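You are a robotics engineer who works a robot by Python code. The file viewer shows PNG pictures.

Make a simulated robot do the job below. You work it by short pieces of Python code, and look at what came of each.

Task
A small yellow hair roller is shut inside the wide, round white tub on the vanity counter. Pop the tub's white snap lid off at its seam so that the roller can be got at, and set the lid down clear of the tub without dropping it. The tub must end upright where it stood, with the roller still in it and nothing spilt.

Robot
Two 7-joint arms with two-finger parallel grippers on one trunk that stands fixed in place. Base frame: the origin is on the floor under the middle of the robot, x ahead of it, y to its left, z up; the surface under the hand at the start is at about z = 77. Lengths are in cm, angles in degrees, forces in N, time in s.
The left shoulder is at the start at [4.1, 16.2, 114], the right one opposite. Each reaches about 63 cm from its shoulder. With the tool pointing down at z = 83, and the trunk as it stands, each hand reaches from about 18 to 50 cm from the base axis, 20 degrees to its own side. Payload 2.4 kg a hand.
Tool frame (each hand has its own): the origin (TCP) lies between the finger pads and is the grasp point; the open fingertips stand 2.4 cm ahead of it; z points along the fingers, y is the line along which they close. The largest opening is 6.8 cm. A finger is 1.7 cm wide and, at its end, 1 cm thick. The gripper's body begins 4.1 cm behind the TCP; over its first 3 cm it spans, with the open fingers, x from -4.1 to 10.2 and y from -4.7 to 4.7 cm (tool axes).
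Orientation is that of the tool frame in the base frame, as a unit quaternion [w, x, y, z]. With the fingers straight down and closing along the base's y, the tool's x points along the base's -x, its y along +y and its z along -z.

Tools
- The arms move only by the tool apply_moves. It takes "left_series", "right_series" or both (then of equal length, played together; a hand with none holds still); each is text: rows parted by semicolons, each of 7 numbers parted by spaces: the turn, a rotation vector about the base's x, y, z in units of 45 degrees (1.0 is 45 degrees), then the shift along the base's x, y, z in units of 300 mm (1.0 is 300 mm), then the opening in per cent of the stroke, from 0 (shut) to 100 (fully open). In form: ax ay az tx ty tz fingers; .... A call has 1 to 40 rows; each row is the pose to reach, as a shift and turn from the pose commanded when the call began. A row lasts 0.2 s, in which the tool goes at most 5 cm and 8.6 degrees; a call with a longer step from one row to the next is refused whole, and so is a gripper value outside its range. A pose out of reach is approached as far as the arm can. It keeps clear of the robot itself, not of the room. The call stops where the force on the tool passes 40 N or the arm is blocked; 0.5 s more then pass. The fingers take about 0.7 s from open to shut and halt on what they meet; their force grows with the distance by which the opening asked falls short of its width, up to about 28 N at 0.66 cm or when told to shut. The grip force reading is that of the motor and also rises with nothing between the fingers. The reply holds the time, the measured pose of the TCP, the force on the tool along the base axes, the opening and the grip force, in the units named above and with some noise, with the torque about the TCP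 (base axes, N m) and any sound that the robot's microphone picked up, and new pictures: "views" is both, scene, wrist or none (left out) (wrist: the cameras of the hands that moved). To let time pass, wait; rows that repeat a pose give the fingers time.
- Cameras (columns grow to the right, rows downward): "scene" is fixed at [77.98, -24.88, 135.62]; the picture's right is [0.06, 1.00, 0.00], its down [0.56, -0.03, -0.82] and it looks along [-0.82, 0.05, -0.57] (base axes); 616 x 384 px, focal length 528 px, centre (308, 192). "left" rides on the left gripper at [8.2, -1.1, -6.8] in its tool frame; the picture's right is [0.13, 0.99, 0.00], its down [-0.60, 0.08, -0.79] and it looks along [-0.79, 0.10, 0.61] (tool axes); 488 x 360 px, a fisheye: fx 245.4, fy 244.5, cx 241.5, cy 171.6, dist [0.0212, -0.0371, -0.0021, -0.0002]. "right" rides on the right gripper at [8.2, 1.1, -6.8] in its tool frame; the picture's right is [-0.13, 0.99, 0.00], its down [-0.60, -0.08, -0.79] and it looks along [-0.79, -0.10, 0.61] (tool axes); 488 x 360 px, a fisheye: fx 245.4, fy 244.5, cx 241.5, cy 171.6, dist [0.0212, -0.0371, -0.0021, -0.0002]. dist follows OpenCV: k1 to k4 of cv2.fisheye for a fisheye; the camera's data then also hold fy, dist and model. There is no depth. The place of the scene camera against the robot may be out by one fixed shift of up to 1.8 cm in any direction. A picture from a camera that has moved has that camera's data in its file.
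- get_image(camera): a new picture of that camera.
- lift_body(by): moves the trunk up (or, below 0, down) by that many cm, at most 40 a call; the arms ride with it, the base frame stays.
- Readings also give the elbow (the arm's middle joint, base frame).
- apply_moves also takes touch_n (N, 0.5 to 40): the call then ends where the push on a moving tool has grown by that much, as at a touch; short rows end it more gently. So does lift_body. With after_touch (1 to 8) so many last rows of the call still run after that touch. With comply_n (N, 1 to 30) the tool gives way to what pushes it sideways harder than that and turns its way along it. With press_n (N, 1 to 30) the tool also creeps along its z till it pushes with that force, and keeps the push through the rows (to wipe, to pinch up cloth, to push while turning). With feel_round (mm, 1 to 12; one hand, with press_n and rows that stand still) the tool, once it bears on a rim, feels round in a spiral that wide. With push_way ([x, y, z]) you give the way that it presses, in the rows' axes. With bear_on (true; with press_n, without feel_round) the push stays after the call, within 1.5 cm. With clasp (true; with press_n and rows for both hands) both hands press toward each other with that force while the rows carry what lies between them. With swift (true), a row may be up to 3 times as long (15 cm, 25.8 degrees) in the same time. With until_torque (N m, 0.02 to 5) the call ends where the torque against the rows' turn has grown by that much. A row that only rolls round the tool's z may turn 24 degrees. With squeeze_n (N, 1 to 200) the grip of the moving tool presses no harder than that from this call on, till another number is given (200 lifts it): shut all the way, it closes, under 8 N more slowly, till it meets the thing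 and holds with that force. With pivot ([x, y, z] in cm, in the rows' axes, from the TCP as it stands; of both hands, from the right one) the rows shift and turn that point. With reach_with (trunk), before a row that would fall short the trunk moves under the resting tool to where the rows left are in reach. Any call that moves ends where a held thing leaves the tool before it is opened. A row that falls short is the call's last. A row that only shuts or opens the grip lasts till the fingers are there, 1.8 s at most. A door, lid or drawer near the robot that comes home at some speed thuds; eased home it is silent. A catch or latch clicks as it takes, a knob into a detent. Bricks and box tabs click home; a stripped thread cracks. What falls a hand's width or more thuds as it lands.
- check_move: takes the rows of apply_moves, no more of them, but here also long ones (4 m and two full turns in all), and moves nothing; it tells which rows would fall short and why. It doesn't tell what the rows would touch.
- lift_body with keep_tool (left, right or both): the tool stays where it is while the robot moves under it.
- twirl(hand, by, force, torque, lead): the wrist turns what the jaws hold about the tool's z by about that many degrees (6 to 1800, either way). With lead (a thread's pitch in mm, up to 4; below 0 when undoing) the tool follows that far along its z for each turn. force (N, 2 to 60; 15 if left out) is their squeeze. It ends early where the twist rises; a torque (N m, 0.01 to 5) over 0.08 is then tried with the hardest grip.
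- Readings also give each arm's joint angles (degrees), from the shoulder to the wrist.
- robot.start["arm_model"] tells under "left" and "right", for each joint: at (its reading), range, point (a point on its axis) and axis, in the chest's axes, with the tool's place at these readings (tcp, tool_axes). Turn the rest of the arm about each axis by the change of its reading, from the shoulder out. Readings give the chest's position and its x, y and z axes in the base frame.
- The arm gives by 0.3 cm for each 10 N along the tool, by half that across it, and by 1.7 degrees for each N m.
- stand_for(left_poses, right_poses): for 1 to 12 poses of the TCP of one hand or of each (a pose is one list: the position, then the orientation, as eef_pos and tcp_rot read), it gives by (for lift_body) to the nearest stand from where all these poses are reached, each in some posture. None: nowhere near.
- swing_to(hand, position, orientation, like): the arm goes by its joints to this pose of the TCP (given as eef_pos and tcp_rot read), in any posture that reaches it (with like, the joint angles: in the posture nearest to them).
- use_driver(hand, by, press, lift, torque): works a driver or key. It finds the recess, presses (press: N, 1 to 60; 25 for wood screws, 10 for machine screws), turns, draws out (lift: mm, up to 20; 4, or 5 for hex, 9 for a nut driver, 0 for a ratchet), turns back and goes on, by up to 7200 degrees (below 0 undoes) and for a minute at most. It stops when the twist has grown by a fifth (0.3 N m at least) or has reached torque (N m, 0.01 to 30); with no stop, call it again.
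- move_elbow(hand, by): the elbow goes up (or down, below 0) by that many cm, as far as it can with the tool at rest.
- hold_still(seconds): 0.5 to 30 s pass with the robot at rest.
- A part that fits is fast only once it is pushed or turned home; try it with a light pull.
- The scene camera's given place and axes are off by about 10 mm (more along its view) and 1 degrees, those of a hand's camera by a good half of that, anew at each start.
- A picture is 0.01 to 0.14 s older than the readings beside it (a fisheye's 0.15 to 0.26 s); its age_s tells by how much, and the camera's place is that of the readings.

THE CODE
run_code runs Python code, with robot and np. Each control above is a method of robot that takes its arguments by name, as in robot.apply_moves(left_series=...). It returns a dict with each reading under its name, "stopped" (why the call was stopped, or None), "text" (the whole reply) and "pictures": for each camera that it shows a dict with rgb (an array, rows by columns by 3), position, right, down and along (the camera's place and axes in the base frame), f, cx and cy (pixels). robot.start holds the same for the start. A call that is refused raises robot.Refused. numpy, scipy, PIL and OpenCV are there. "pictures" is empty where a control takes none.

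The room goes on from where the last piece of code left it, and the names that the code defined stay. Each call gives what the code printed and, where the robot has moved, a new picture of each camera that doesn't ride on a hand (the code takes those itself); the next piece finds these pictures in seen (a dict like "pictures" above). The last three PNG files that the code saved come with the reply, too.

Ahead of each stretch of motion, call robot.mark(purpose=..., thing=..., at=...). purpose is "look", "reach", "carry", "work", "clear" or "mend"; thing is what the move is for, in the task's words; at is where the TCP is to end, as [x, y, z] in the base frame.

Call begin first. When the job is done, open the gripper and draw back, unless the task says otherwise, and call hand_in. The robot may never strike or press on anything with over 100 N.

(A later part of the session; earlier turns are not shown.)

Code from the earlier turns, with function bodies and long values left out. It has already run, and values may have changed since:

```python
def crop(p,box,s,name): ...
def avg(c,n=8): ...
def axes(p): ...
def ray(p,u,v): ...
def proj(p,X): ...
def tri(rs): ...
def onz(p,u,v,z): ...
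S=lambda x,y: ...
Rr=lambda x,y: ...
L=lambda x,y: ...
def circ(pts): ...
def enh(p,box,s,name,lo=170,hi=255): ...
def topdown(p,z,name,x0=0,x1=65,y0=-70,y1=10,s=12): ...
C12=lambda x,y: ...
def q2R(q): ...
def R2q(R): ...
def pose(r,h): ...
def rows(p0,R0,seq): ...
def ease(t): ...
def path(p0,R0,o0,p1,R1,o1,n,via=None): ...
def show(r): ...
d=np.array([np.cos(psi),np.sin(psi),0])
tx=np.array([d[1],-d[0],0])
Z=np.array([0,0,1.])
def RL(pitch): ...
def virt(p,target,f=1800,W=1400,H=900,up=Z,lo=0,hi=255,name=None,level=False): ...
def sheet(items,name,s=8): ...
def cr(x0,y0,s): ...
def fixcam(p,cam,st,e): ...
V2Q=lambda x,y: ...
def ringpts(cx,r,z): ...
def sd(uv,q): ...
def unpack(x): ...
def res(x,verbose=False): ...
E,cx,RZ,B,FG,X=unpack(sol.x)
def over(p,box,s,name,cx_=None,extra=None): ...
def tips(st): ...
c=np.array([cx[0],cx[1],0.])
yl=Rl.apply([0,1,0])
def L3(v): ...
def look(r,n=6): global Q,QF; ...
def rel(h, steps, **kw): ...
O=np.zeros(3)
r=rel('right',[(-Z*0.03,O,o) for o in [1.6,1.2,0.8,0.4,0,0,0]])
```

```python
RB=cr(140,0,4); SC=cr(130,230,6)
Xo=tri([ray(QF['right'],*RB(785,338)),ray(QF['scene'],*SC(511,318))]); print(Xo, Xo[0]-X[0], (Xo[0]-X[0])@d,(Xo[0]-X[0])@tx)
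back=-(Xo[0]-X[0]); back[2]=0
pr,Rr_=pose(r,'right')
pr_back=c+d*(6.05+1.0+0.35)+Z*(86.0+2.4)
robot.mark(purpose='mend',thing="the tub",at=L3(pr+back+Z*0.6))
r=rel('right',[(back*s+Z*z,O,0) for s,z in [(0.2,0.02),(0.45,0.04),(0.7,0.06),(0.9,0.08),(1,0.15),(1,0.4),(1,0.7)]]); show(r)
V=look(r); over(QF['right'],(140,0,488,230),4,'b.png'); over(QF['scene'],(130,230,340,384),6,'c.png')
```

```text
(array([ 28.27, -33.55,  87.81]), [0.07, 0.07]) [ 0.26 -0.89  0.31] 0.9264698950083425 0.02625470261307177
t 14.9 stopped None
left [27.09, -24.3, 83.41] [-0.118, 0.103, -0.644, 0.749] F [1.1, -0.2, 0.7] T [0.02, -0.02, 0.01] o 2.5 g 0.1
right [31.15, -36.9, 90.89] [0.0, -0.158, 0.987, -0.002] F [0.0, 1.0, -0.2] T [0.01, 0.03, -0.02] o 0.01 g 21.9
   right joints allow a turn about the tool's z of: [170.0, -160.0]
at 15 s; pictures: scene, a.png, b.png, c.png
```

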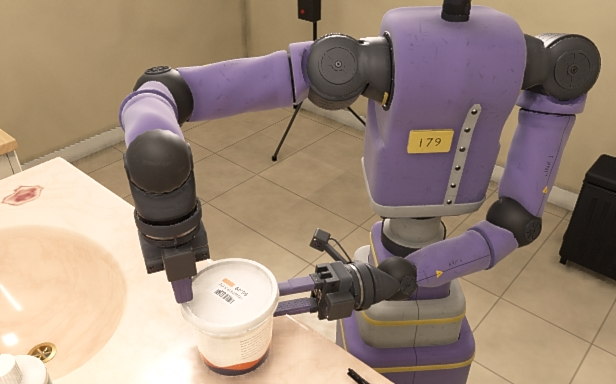

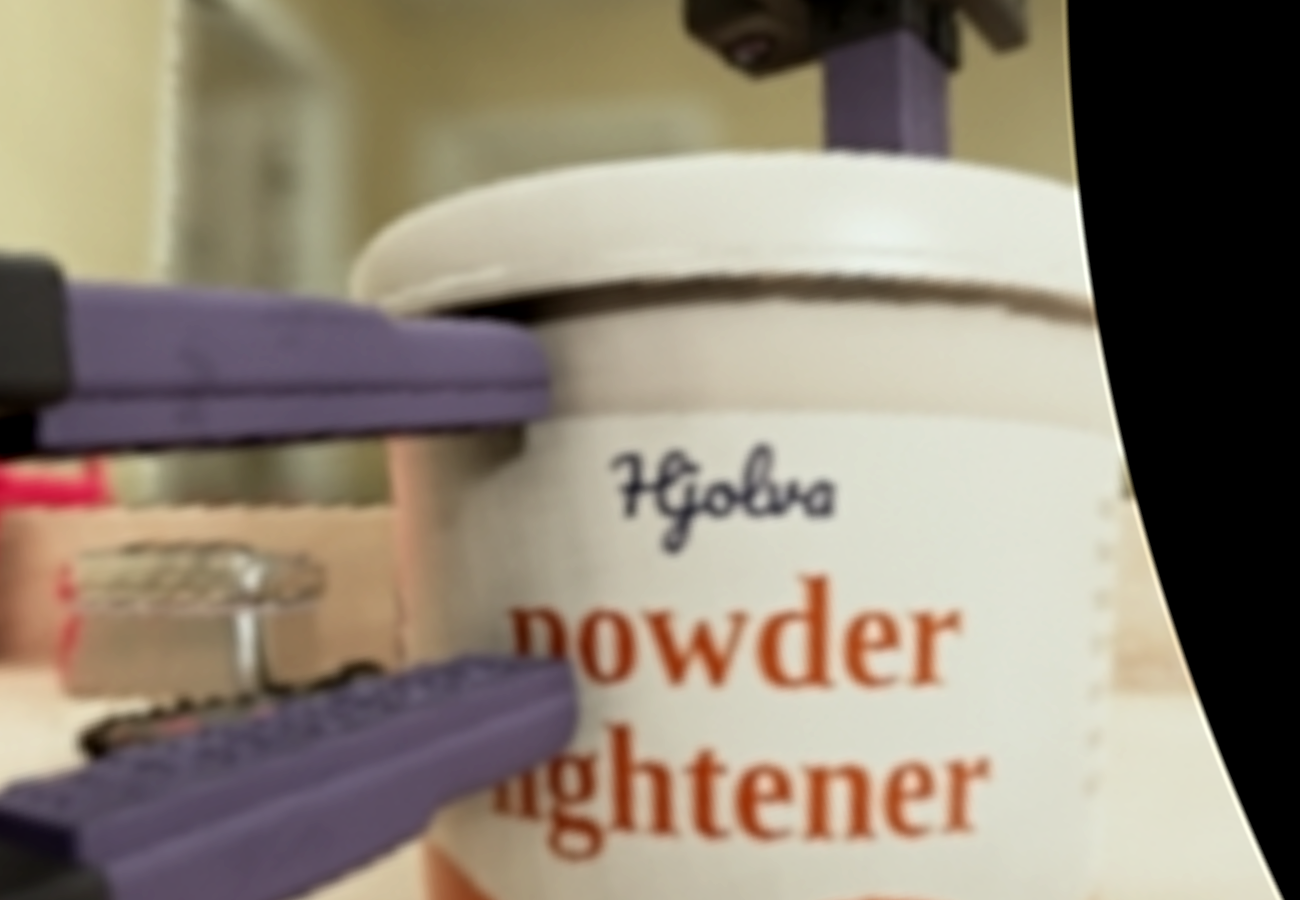

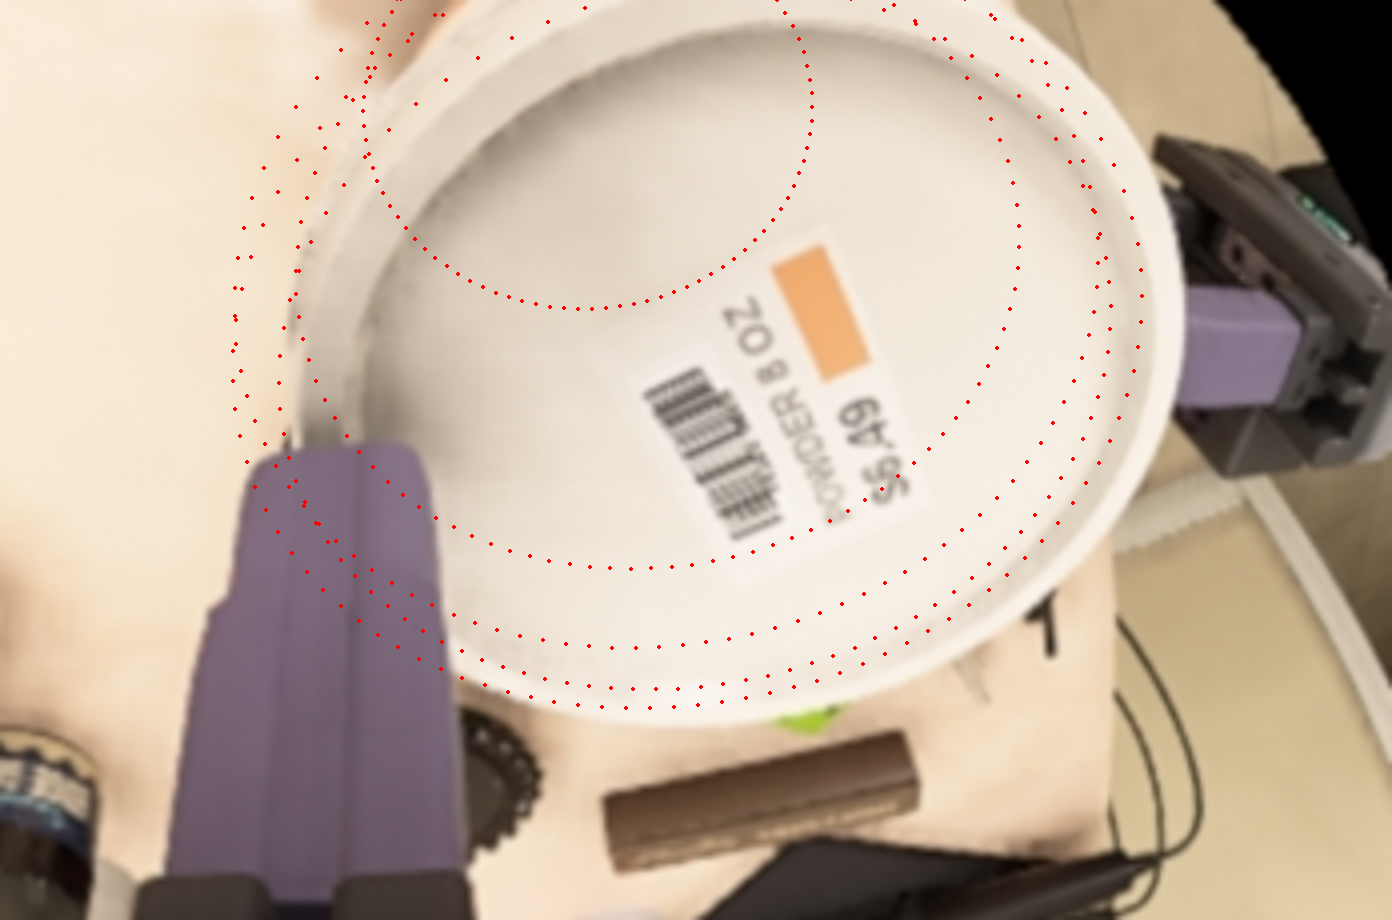

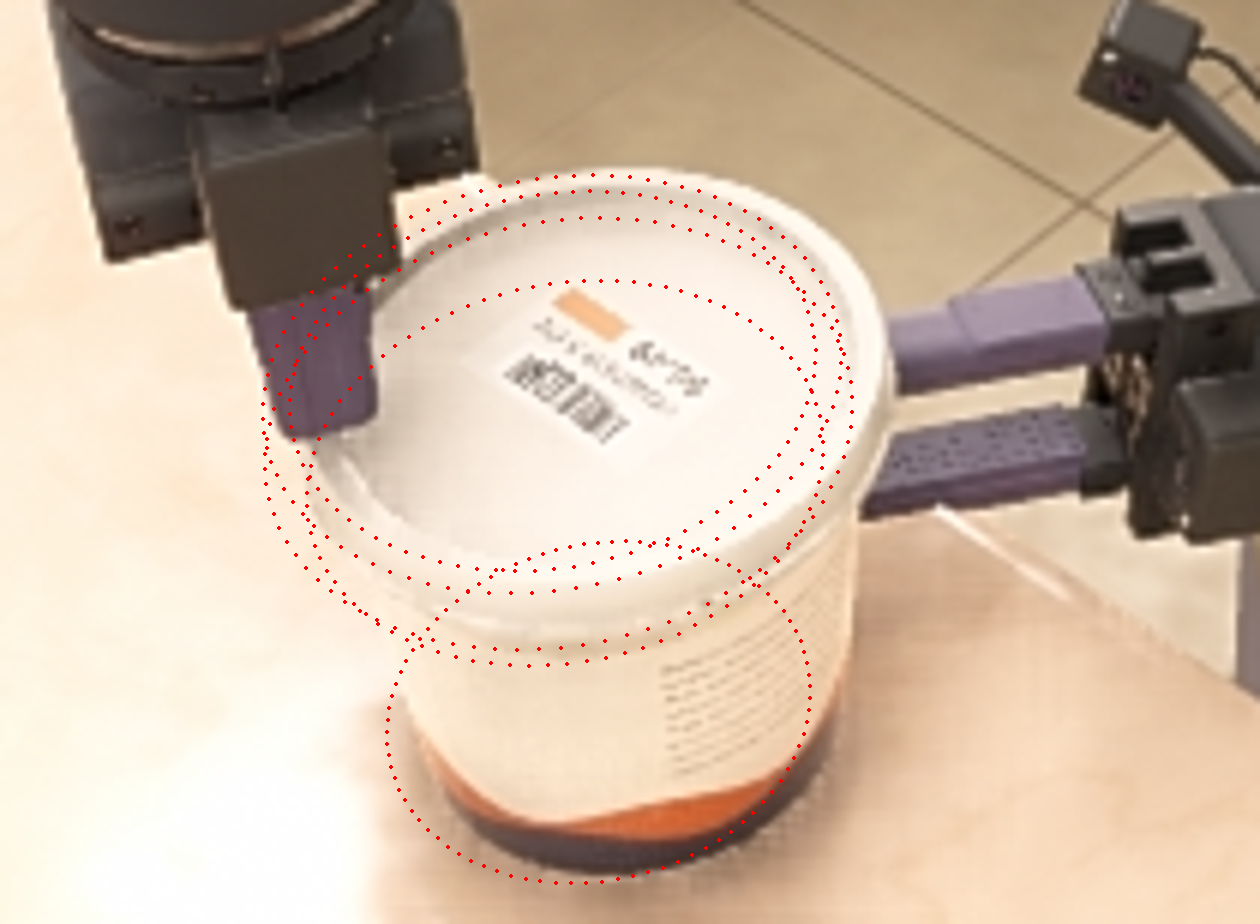

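```python
Xo=tri([ray(QF['right'],*RB(821,313)),ray(QF['scene'],*SC(592,314))]); sh=Xo[0]-X[0]; print(Xo,sh@d,sh@tx)
c1=c+np.array([sh[0],sh[1],0])
pl,Rl_=pose(r,'left'); print('left lateral',(pl-c1)@tx,'left tip r',-(pl+Rl_.apply([0,-1.25,2.4])-c1)@d)
pr,Rr_=pose(r,'right')
pr_back=c1+d*(6.05+1.0+0.4)+Z*(86.0+2.4)
robot.mark(purpose='reach',thing="the snap lid's far side",at=L3(pr_back))
top=pr_back.copy(); top[2]=pr[2]
r=robot.apply_moves(right_series=rows(pr,Rr_,path(pr,Rr_,0,pr_back,Rr_,0,8,via=[top+d*.2,top+d*.2]))); show(r)
V=look(r); over(QF['right'],(140,0,488,230),4,'b.png',c1); over(QF['scene'],(130,230,340,384),6,'c.png',c1)
```

```text
(array([ 28.08, -31.87,  87.66]), [0.05, 0.05]) -0.7206214587557693 -0.3178385607070914
left lateral 0.33765769256236505 left tip r 5.6882166837406265
t 17.0 stopped None
left [27.08, -24.3, 83.42] [-0.118, 0.103, -0.644, 0.749] F [0.0, -0.1, 0.3] T [-0.01, 0.0, 0.03] o 2.5 g 0.1
right [32.25, -38.61, 88.46] [0.0, -0.158, 0.987, -0.002] F [-0.3, -0.2, -0.5] T [-0.01, 0.02, 0.01] o 0.01 g 22.0
   right joints allow a turn about the tool's z of: [180.0, -160.0]
at 17 s; pictures: scene, a.png, b.png, c.png
```

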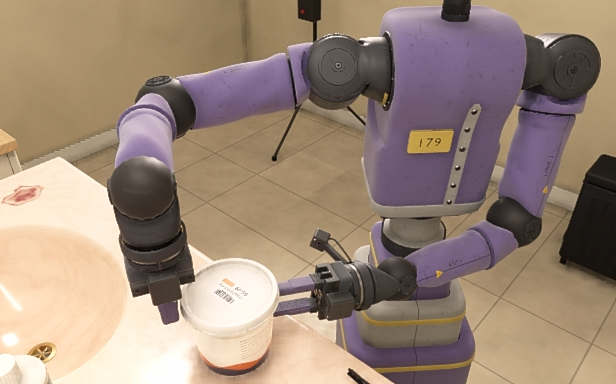

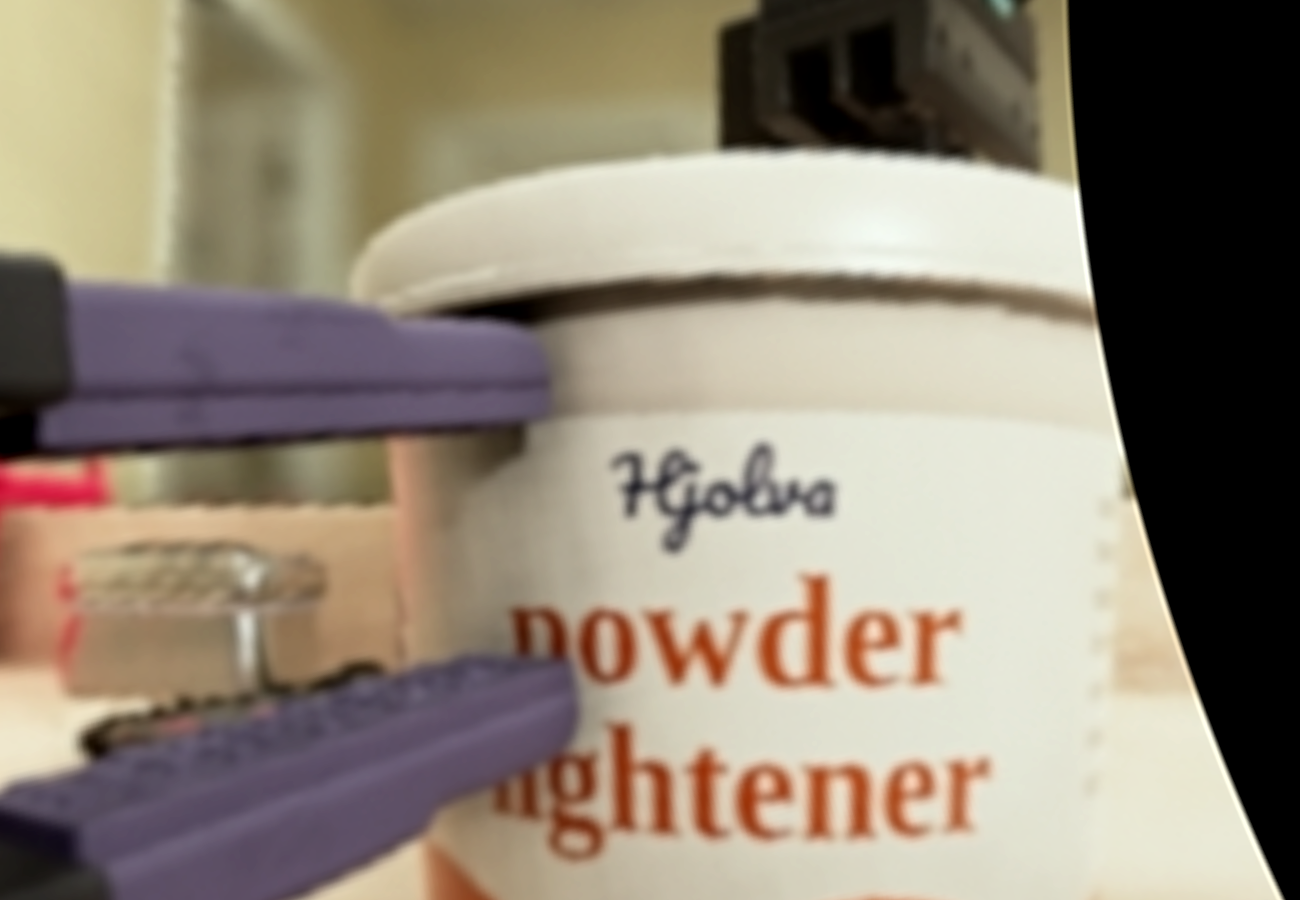

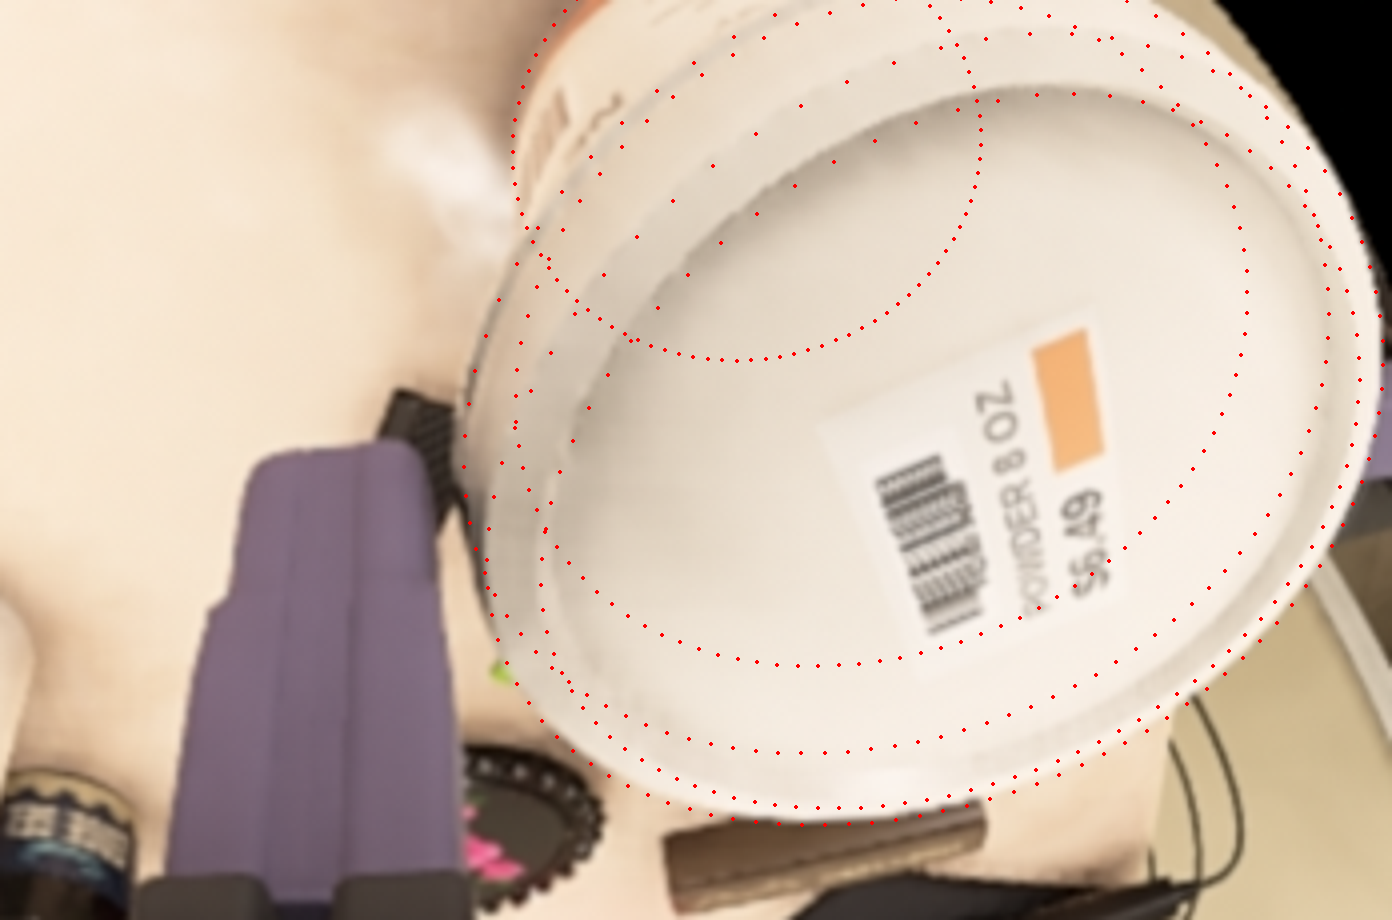

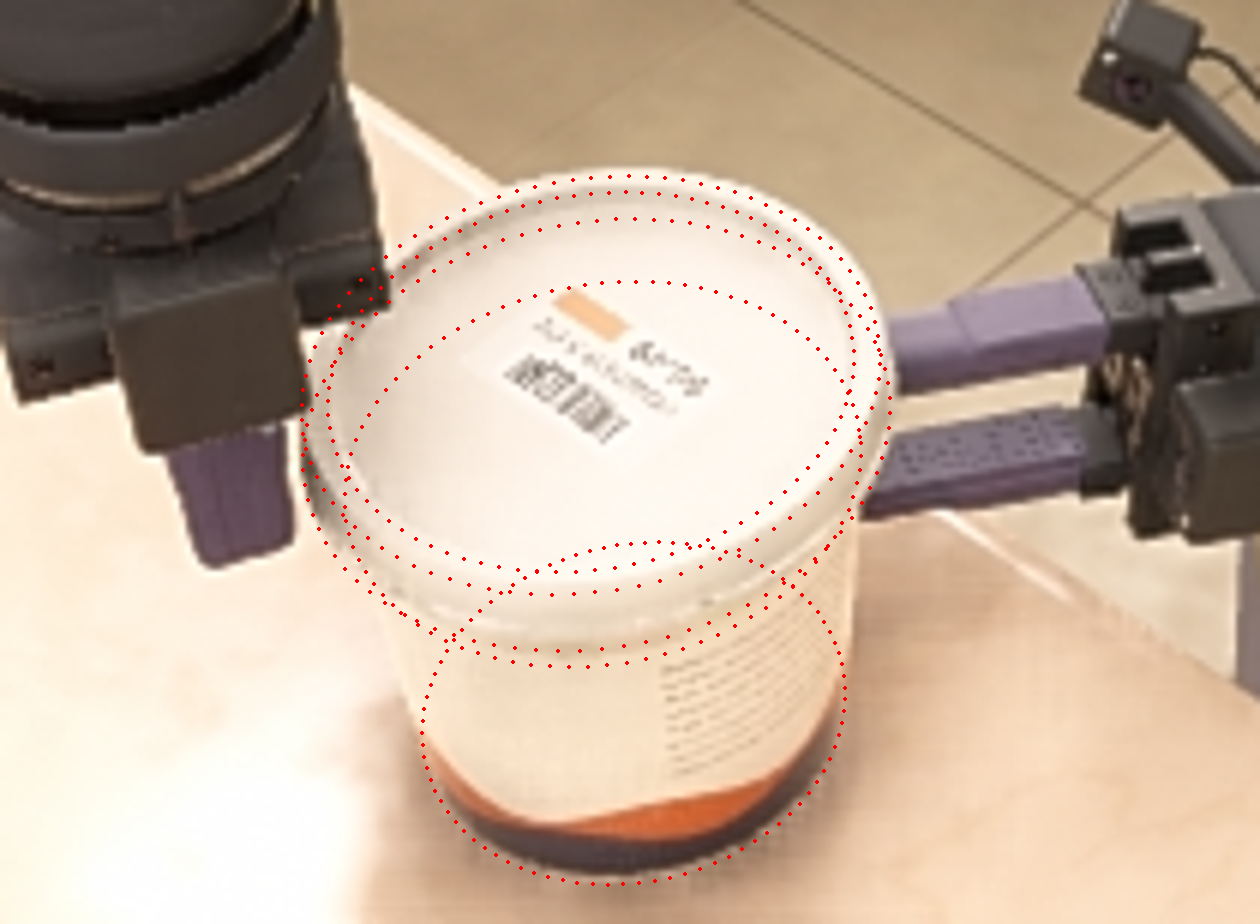

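```python
def ser(steps): return '; '.join(' '.join(f'{v:.5f}' for v in [*(np.array(rv,float)/45),*(np.array(t,float)/30),np.clip(o/6.8*100,0,100)]) for t,rv,o in steps)
def loc(r):
    for h in('left','right'):
        p,R=pose(r,h);F=np.array(r[h+'_force']);T=np.array(r[h+'_torque'])
        print(h,'d,tx,z',np.array([(p-c)@d,(p-c)@tx,p[2]]),'F',np.array([F@d,F@tx,F[2]]),'Ftool',R.inv().apply(F),'Ttool Ncm',R.inv().apply(T)*100,'zaxis',np.degrees(np.arcsin(np.array([R.apply([0,0,1])@v for v in(d,tx,Z)]).clip(-1,1))))
pl,Rl_=pose(r,'left')
robot.mark(purpose='work',thing="the tub, clamped for popping its lid",at=L3(pl+d*1.1))
ss=[0.1,0.25,0.45,0.65,0.85,1,1,1]
r=robot.apply_moves(left_series=ser([(d*1.15*s-tx*0.12*min(1,s*4),O,2.6) for s in ss]),right_series=ser([(tx*0.25*min(1,s*4),O,0) for s in ss])); show(r); loc(r)
V=look(r)
```

```text
t 18.7 stopped None
left [27.49, -25.04, 83.35] [-0.118, 0.103, -0.645, 0.748] F [-1.5, 8.3, 2.8] T [-0.01, 0.02, -0.05] o 2.41 g 0.0
right [32.0, -38.96, 88.45] [0.002, -0.158, 0.987, -0.004] F [2.1, -5.8, 1.9] T [-0.09, -0.01, 0.01] o 0.01 g 22.2
   left joints allow a turn about the tool's z of: [40.0, -120.0]
   right joints allow a turn about the tool's z of: [180.0, -160.0]
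left d,tx,z [-7.77 -0.13 83.35] F [-8.36 -1.14  2.8 ] Ftool [-1.14 -4.   -7.86] Ttool Ncm [ 0.32  4.62 -2.92] zaxis [81.56 -0.04  8.44]
right d,tx,z [ 6.86 -0.12 88.45] F [ 6.17 -0.2   1.9 ] Ftool [-0.19 -6.18 -1.85] Ttool Ncm [ 8.86  1.85 -1.04] zaxis [  0.49  -0.16 -89.49]
at 19 s; pictures: scene, a.png, b.png, c.png
```

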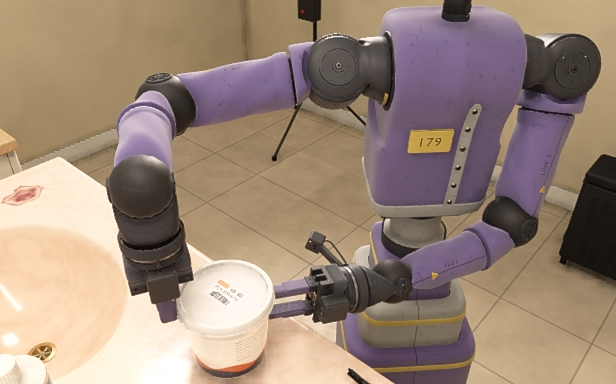

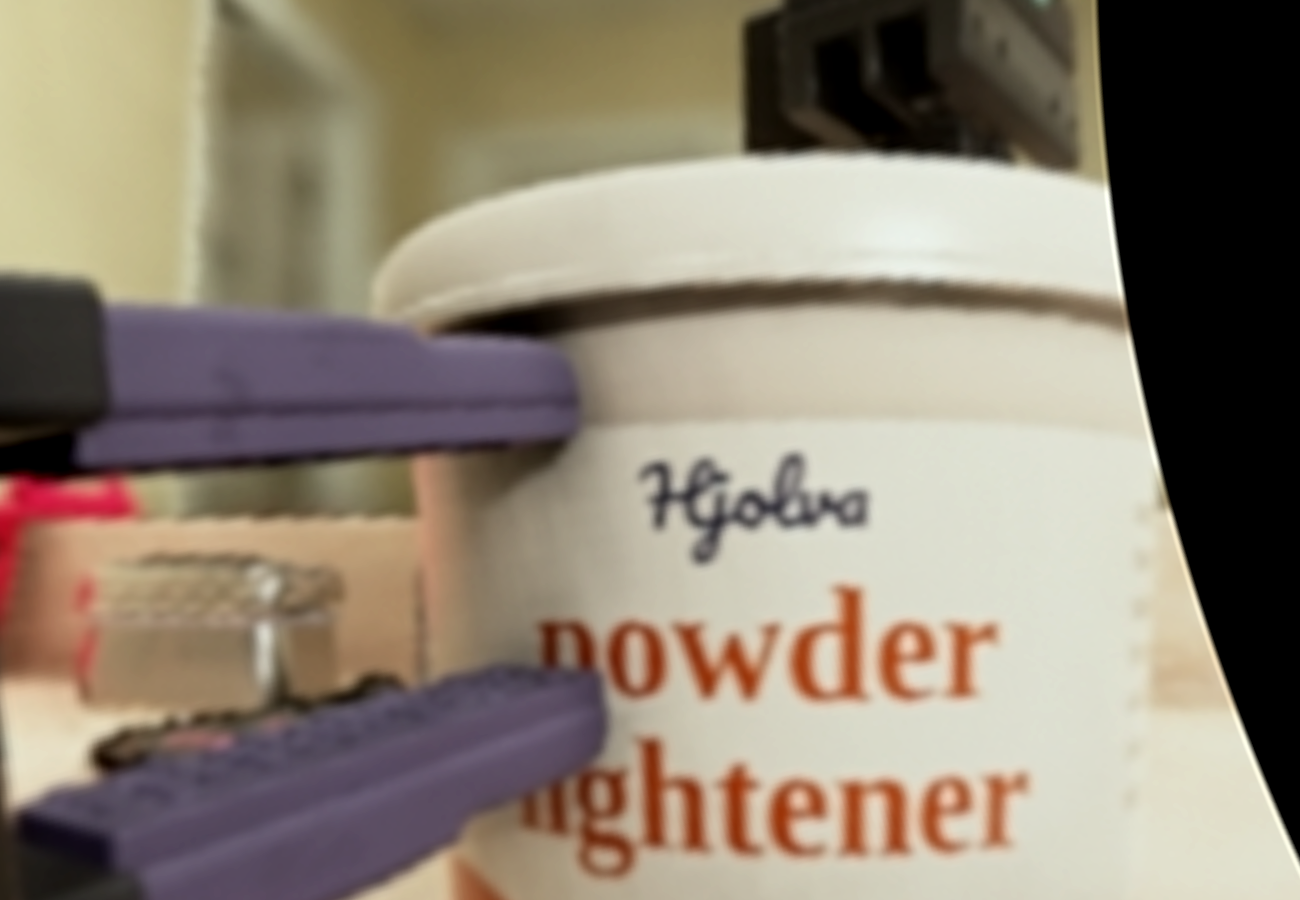

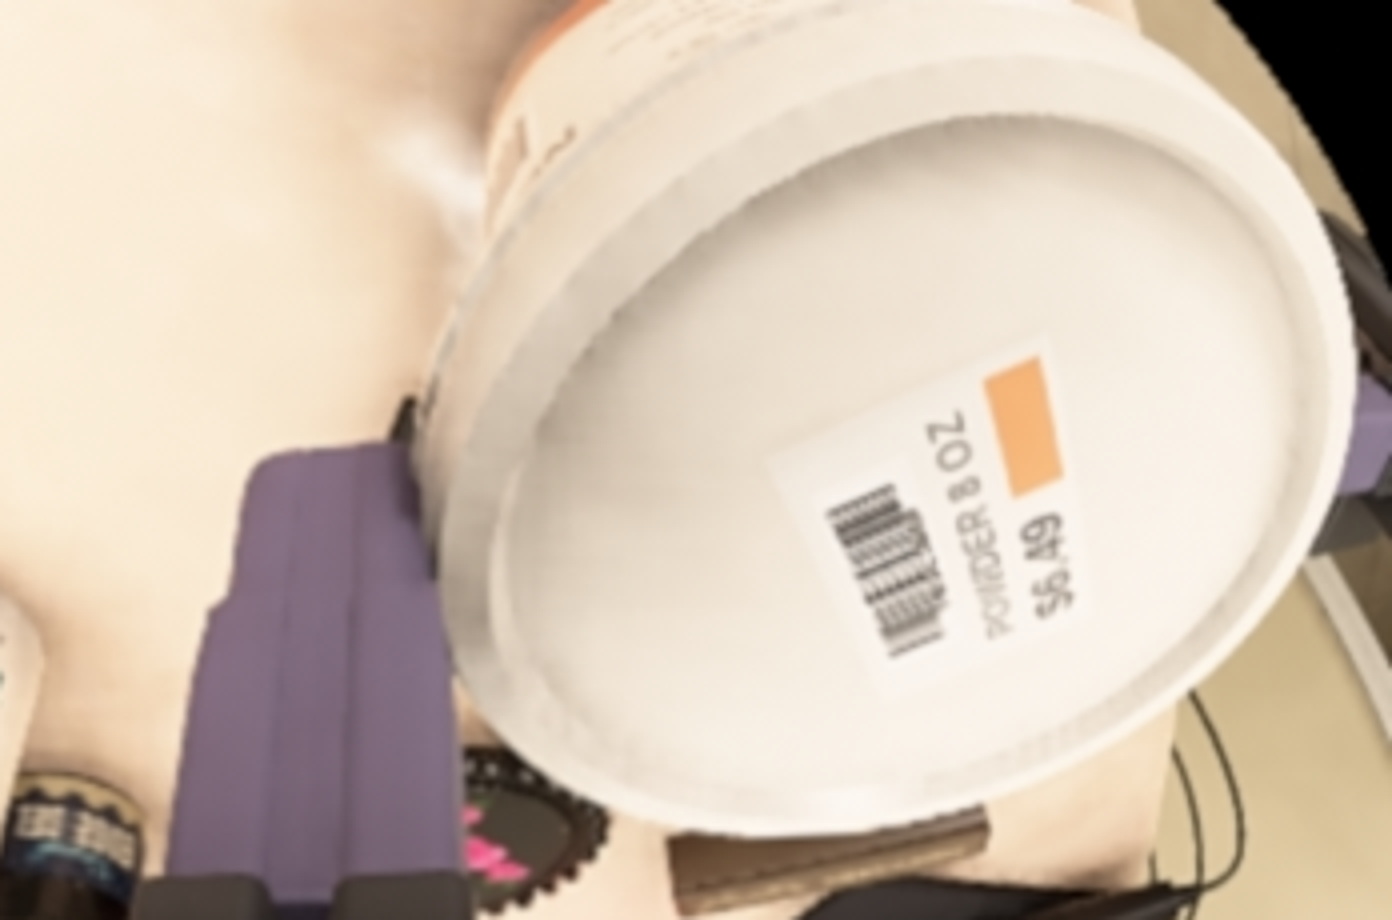

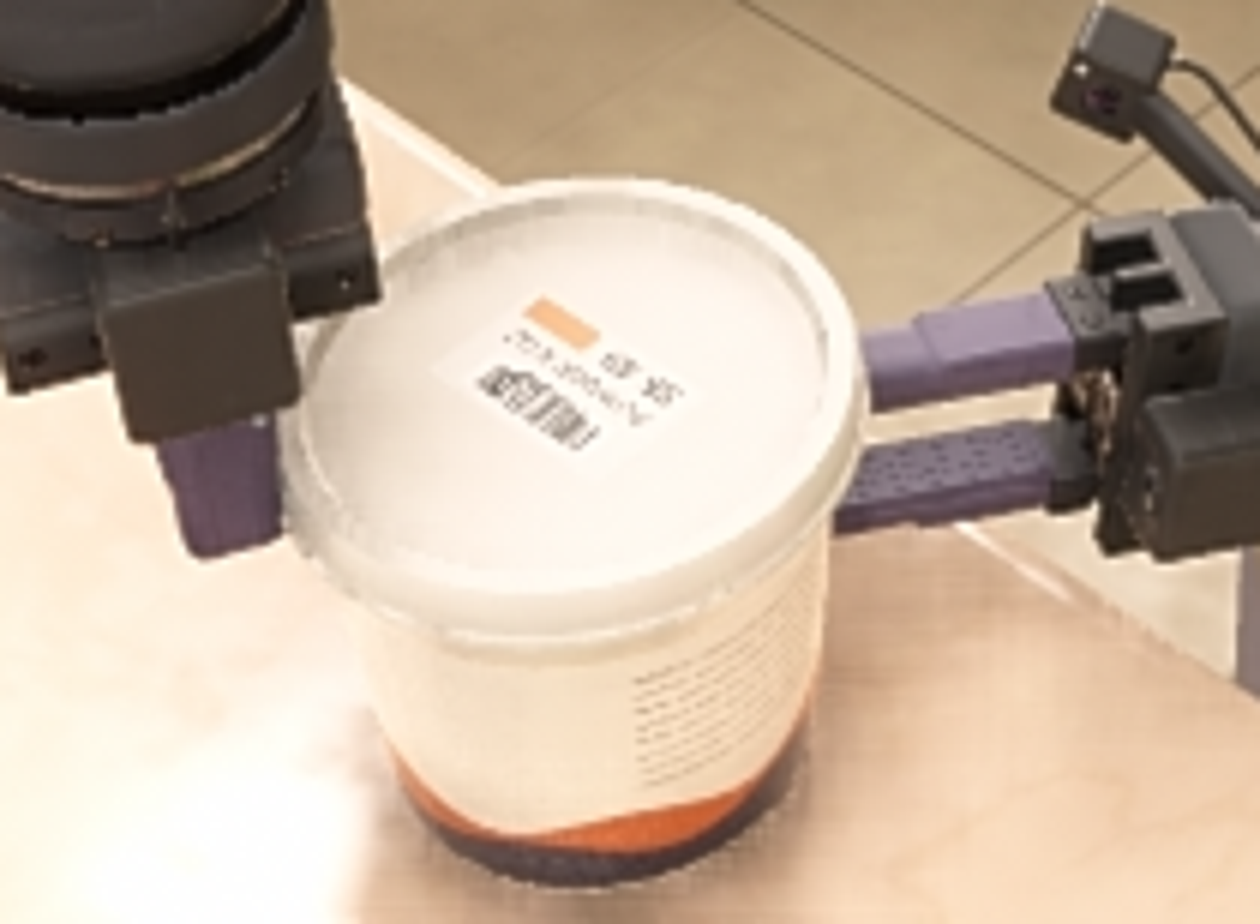

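```python
pl,Rl_=pose(r,'left')
robot.mark(purpose='work',thing="the snap lid, popped at its seam",at=L3(pl+d*0.3+Z*1))
st=[(d*0.2+Z*0.05,O,2.6),(d*0.45+Z*0.12,O,2.6),(d*0.5+Z*0.14-yl*0.16,O,2.92),(d*0.5+Z*0.14-yl*0.32,O,3.24)]
r=rel('left',st+[st[-1]]*3); show(r); loc(r)
V=look(r)
```

```text
t 20.2 stopped None
left [27.43, -25.43, 83.64] [-0.117, 0.103, -0.648, 0.746] F [-4.8, 15.1, -0.1] T [0.2, 0.07, -0.13] o 3.05 g 0.2
right [32.04, -39.17, 88.61] [0.002, -0.157, 0.988, -0.005] F [4.9, -12.5, 5.8] T [-0.12, -0.09, 0.03] o 0.01 g 21.5
   left joints allow a turn about the tool's z of: [40.0, -120.0]
left d,tx,z [-7.42  0.05 83.64] F [-15.84  -0.1   -0.1 ] Ftool [ -0.08  -2.11 -15.7 ] Ttool Ncm [-21.21  12.76  -2.31] zaxis [81.98  0.05  8.02]
right d,tx,z [ 7.08 -0.09 88.61] F [13.4 -0.8  5.8] Ftool [ -0.8  -13.46  -5.66] Ttool Ncm [14.19 -4.87 -2.98] zaxis [  0.6   -0.14 -89.38]
at 20 s; pictures: scene, a.png, b.png, c.png
```

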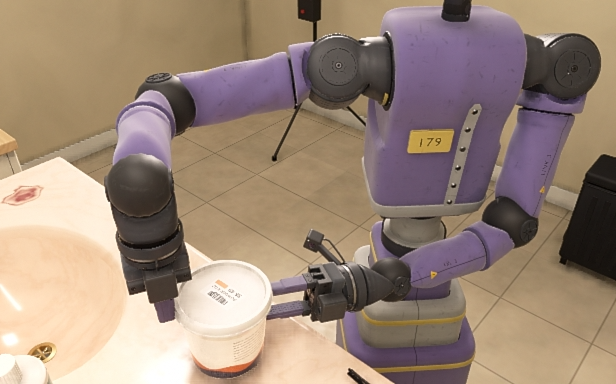

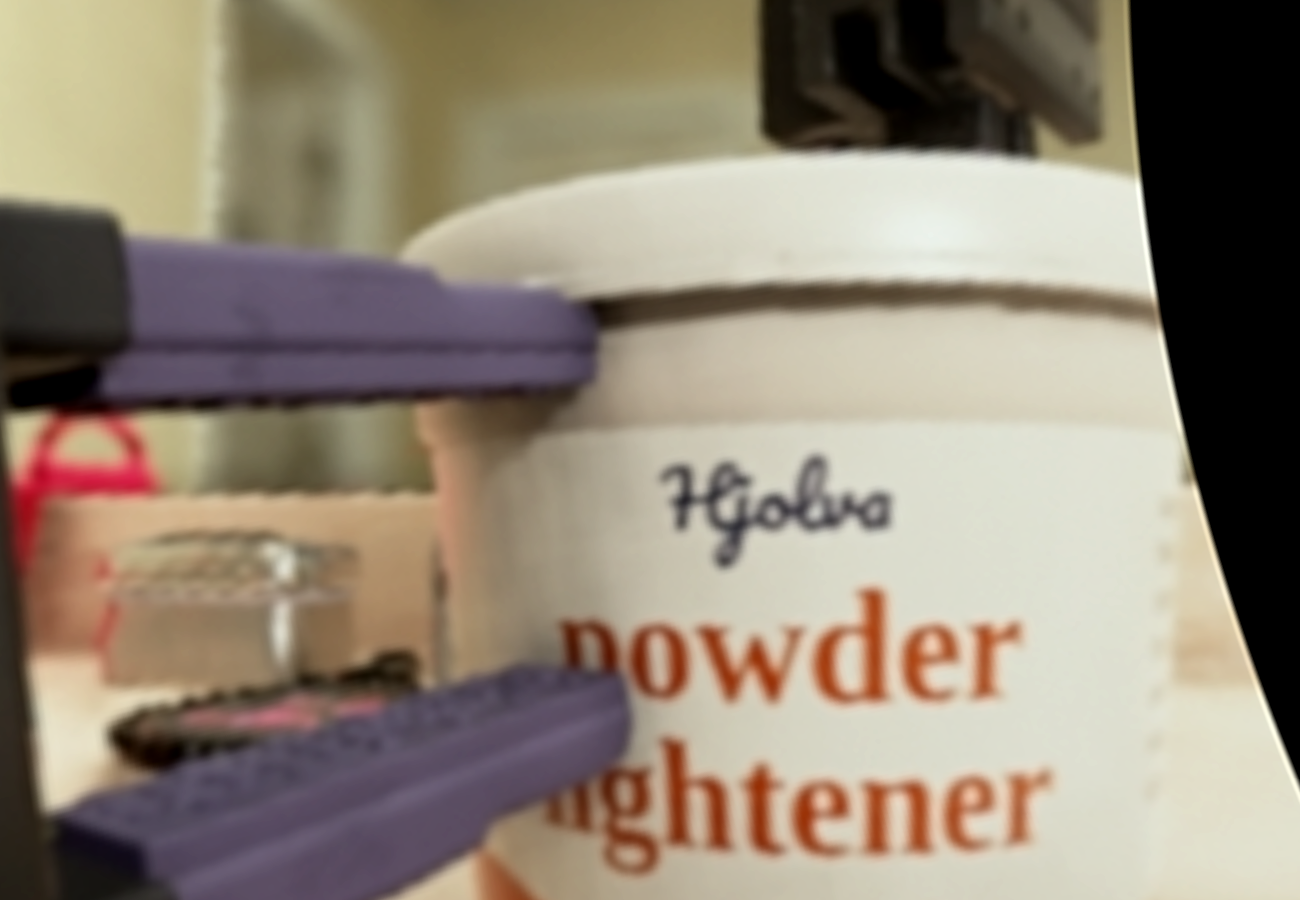

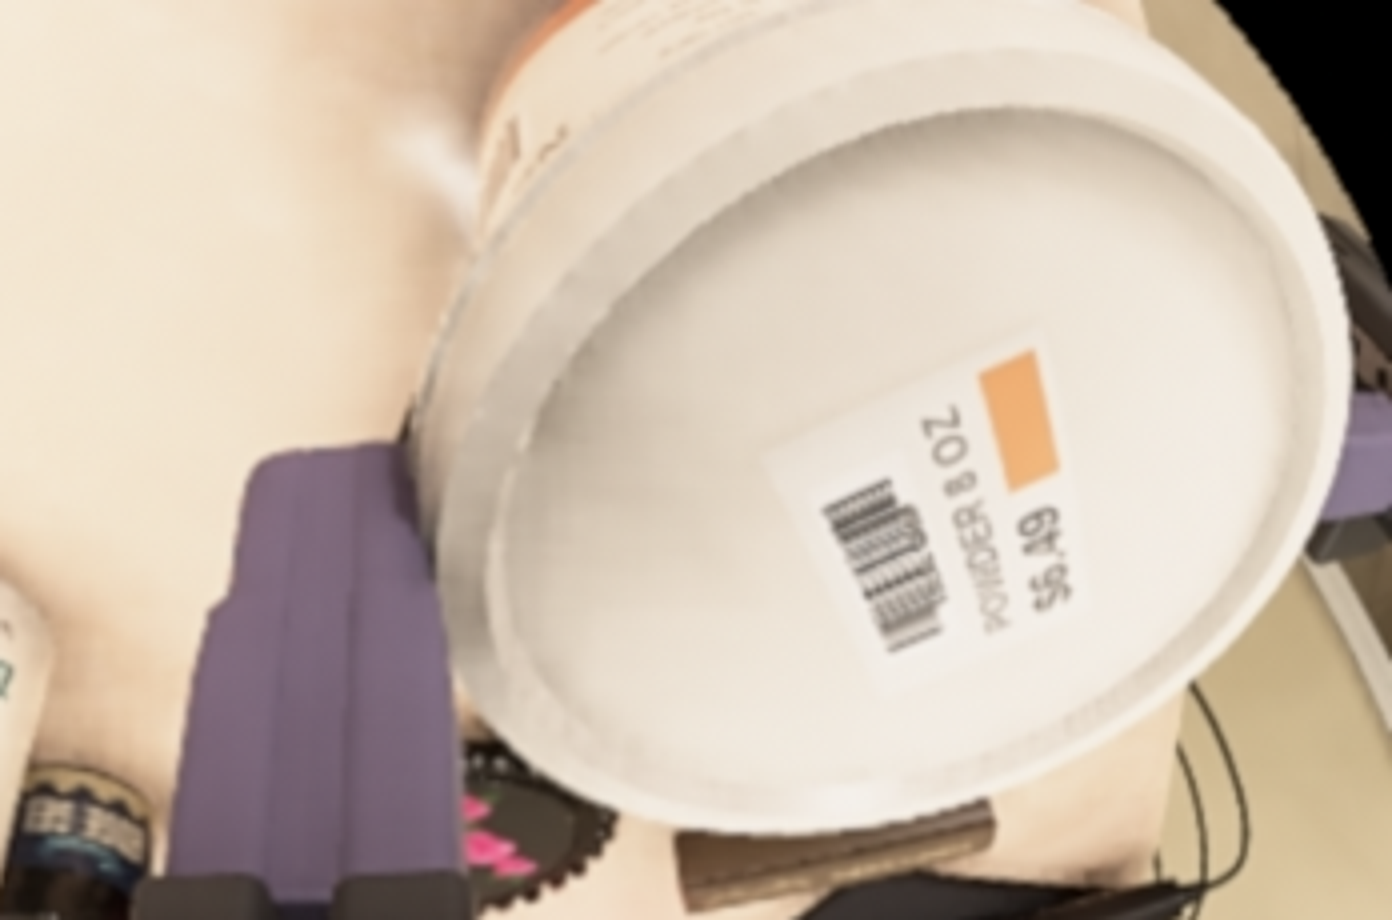

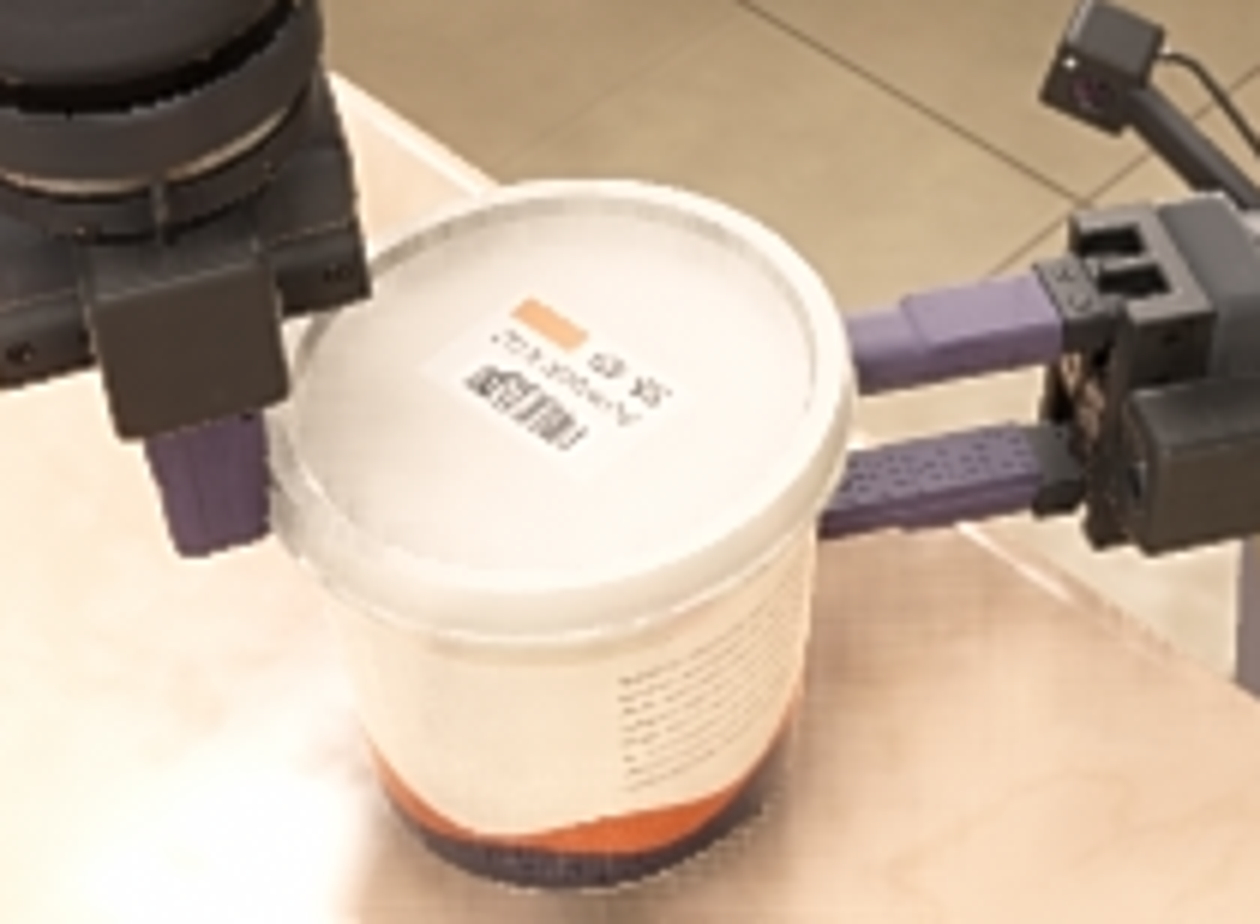

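```python
st=[(Z*0.08-yl*0.16,O,3.56),(Z*0.12-yl*0.32+d*0.03,O,3.88)]
r=rel('left',st+[st[-1]]*3); show(r); loc(r)
V=look(r)
```

```text
t 21.3 stopped None
left [27.55, -25.28, 83.81] [-0.117, 0.105, -0.653, 0.741] F [-5.6, 13.3, -8.2] T [0.43, 0.13, -0.13] o 3.47 g 0.0
right [32.05, -39.18, 88.64] [0.002, -0.157, 0.988, -0.005] F [5.4, -13.8, 5.9] T [-0.15, -0.03, 0.04] o 0.01 g 21.6
   left joints allow a turn about the tool's z of: [50.0, -120.0]
left d,tx,z [-7.52 -0.11 83.81] F [-14.38   1.22  -8.2 ] Ftool [  1.17   6.34 -15.3 ] Ttool Ncm [-44.95  12.9   -0.63] zaxis [82.8  -0.11  7.2 ]
right d,tx,z [ 7.09 -0.1  88.64] F [14.79 -0.87  5.9 ] Ftool [ -0.87 -14.86  -5.74] Ttool Ncm [15.18  1.76 -4.05] zaxis [  0.6   -0.14 -89.38]
at 21 s; pictures: scene, a.png, b.png, c.png
```

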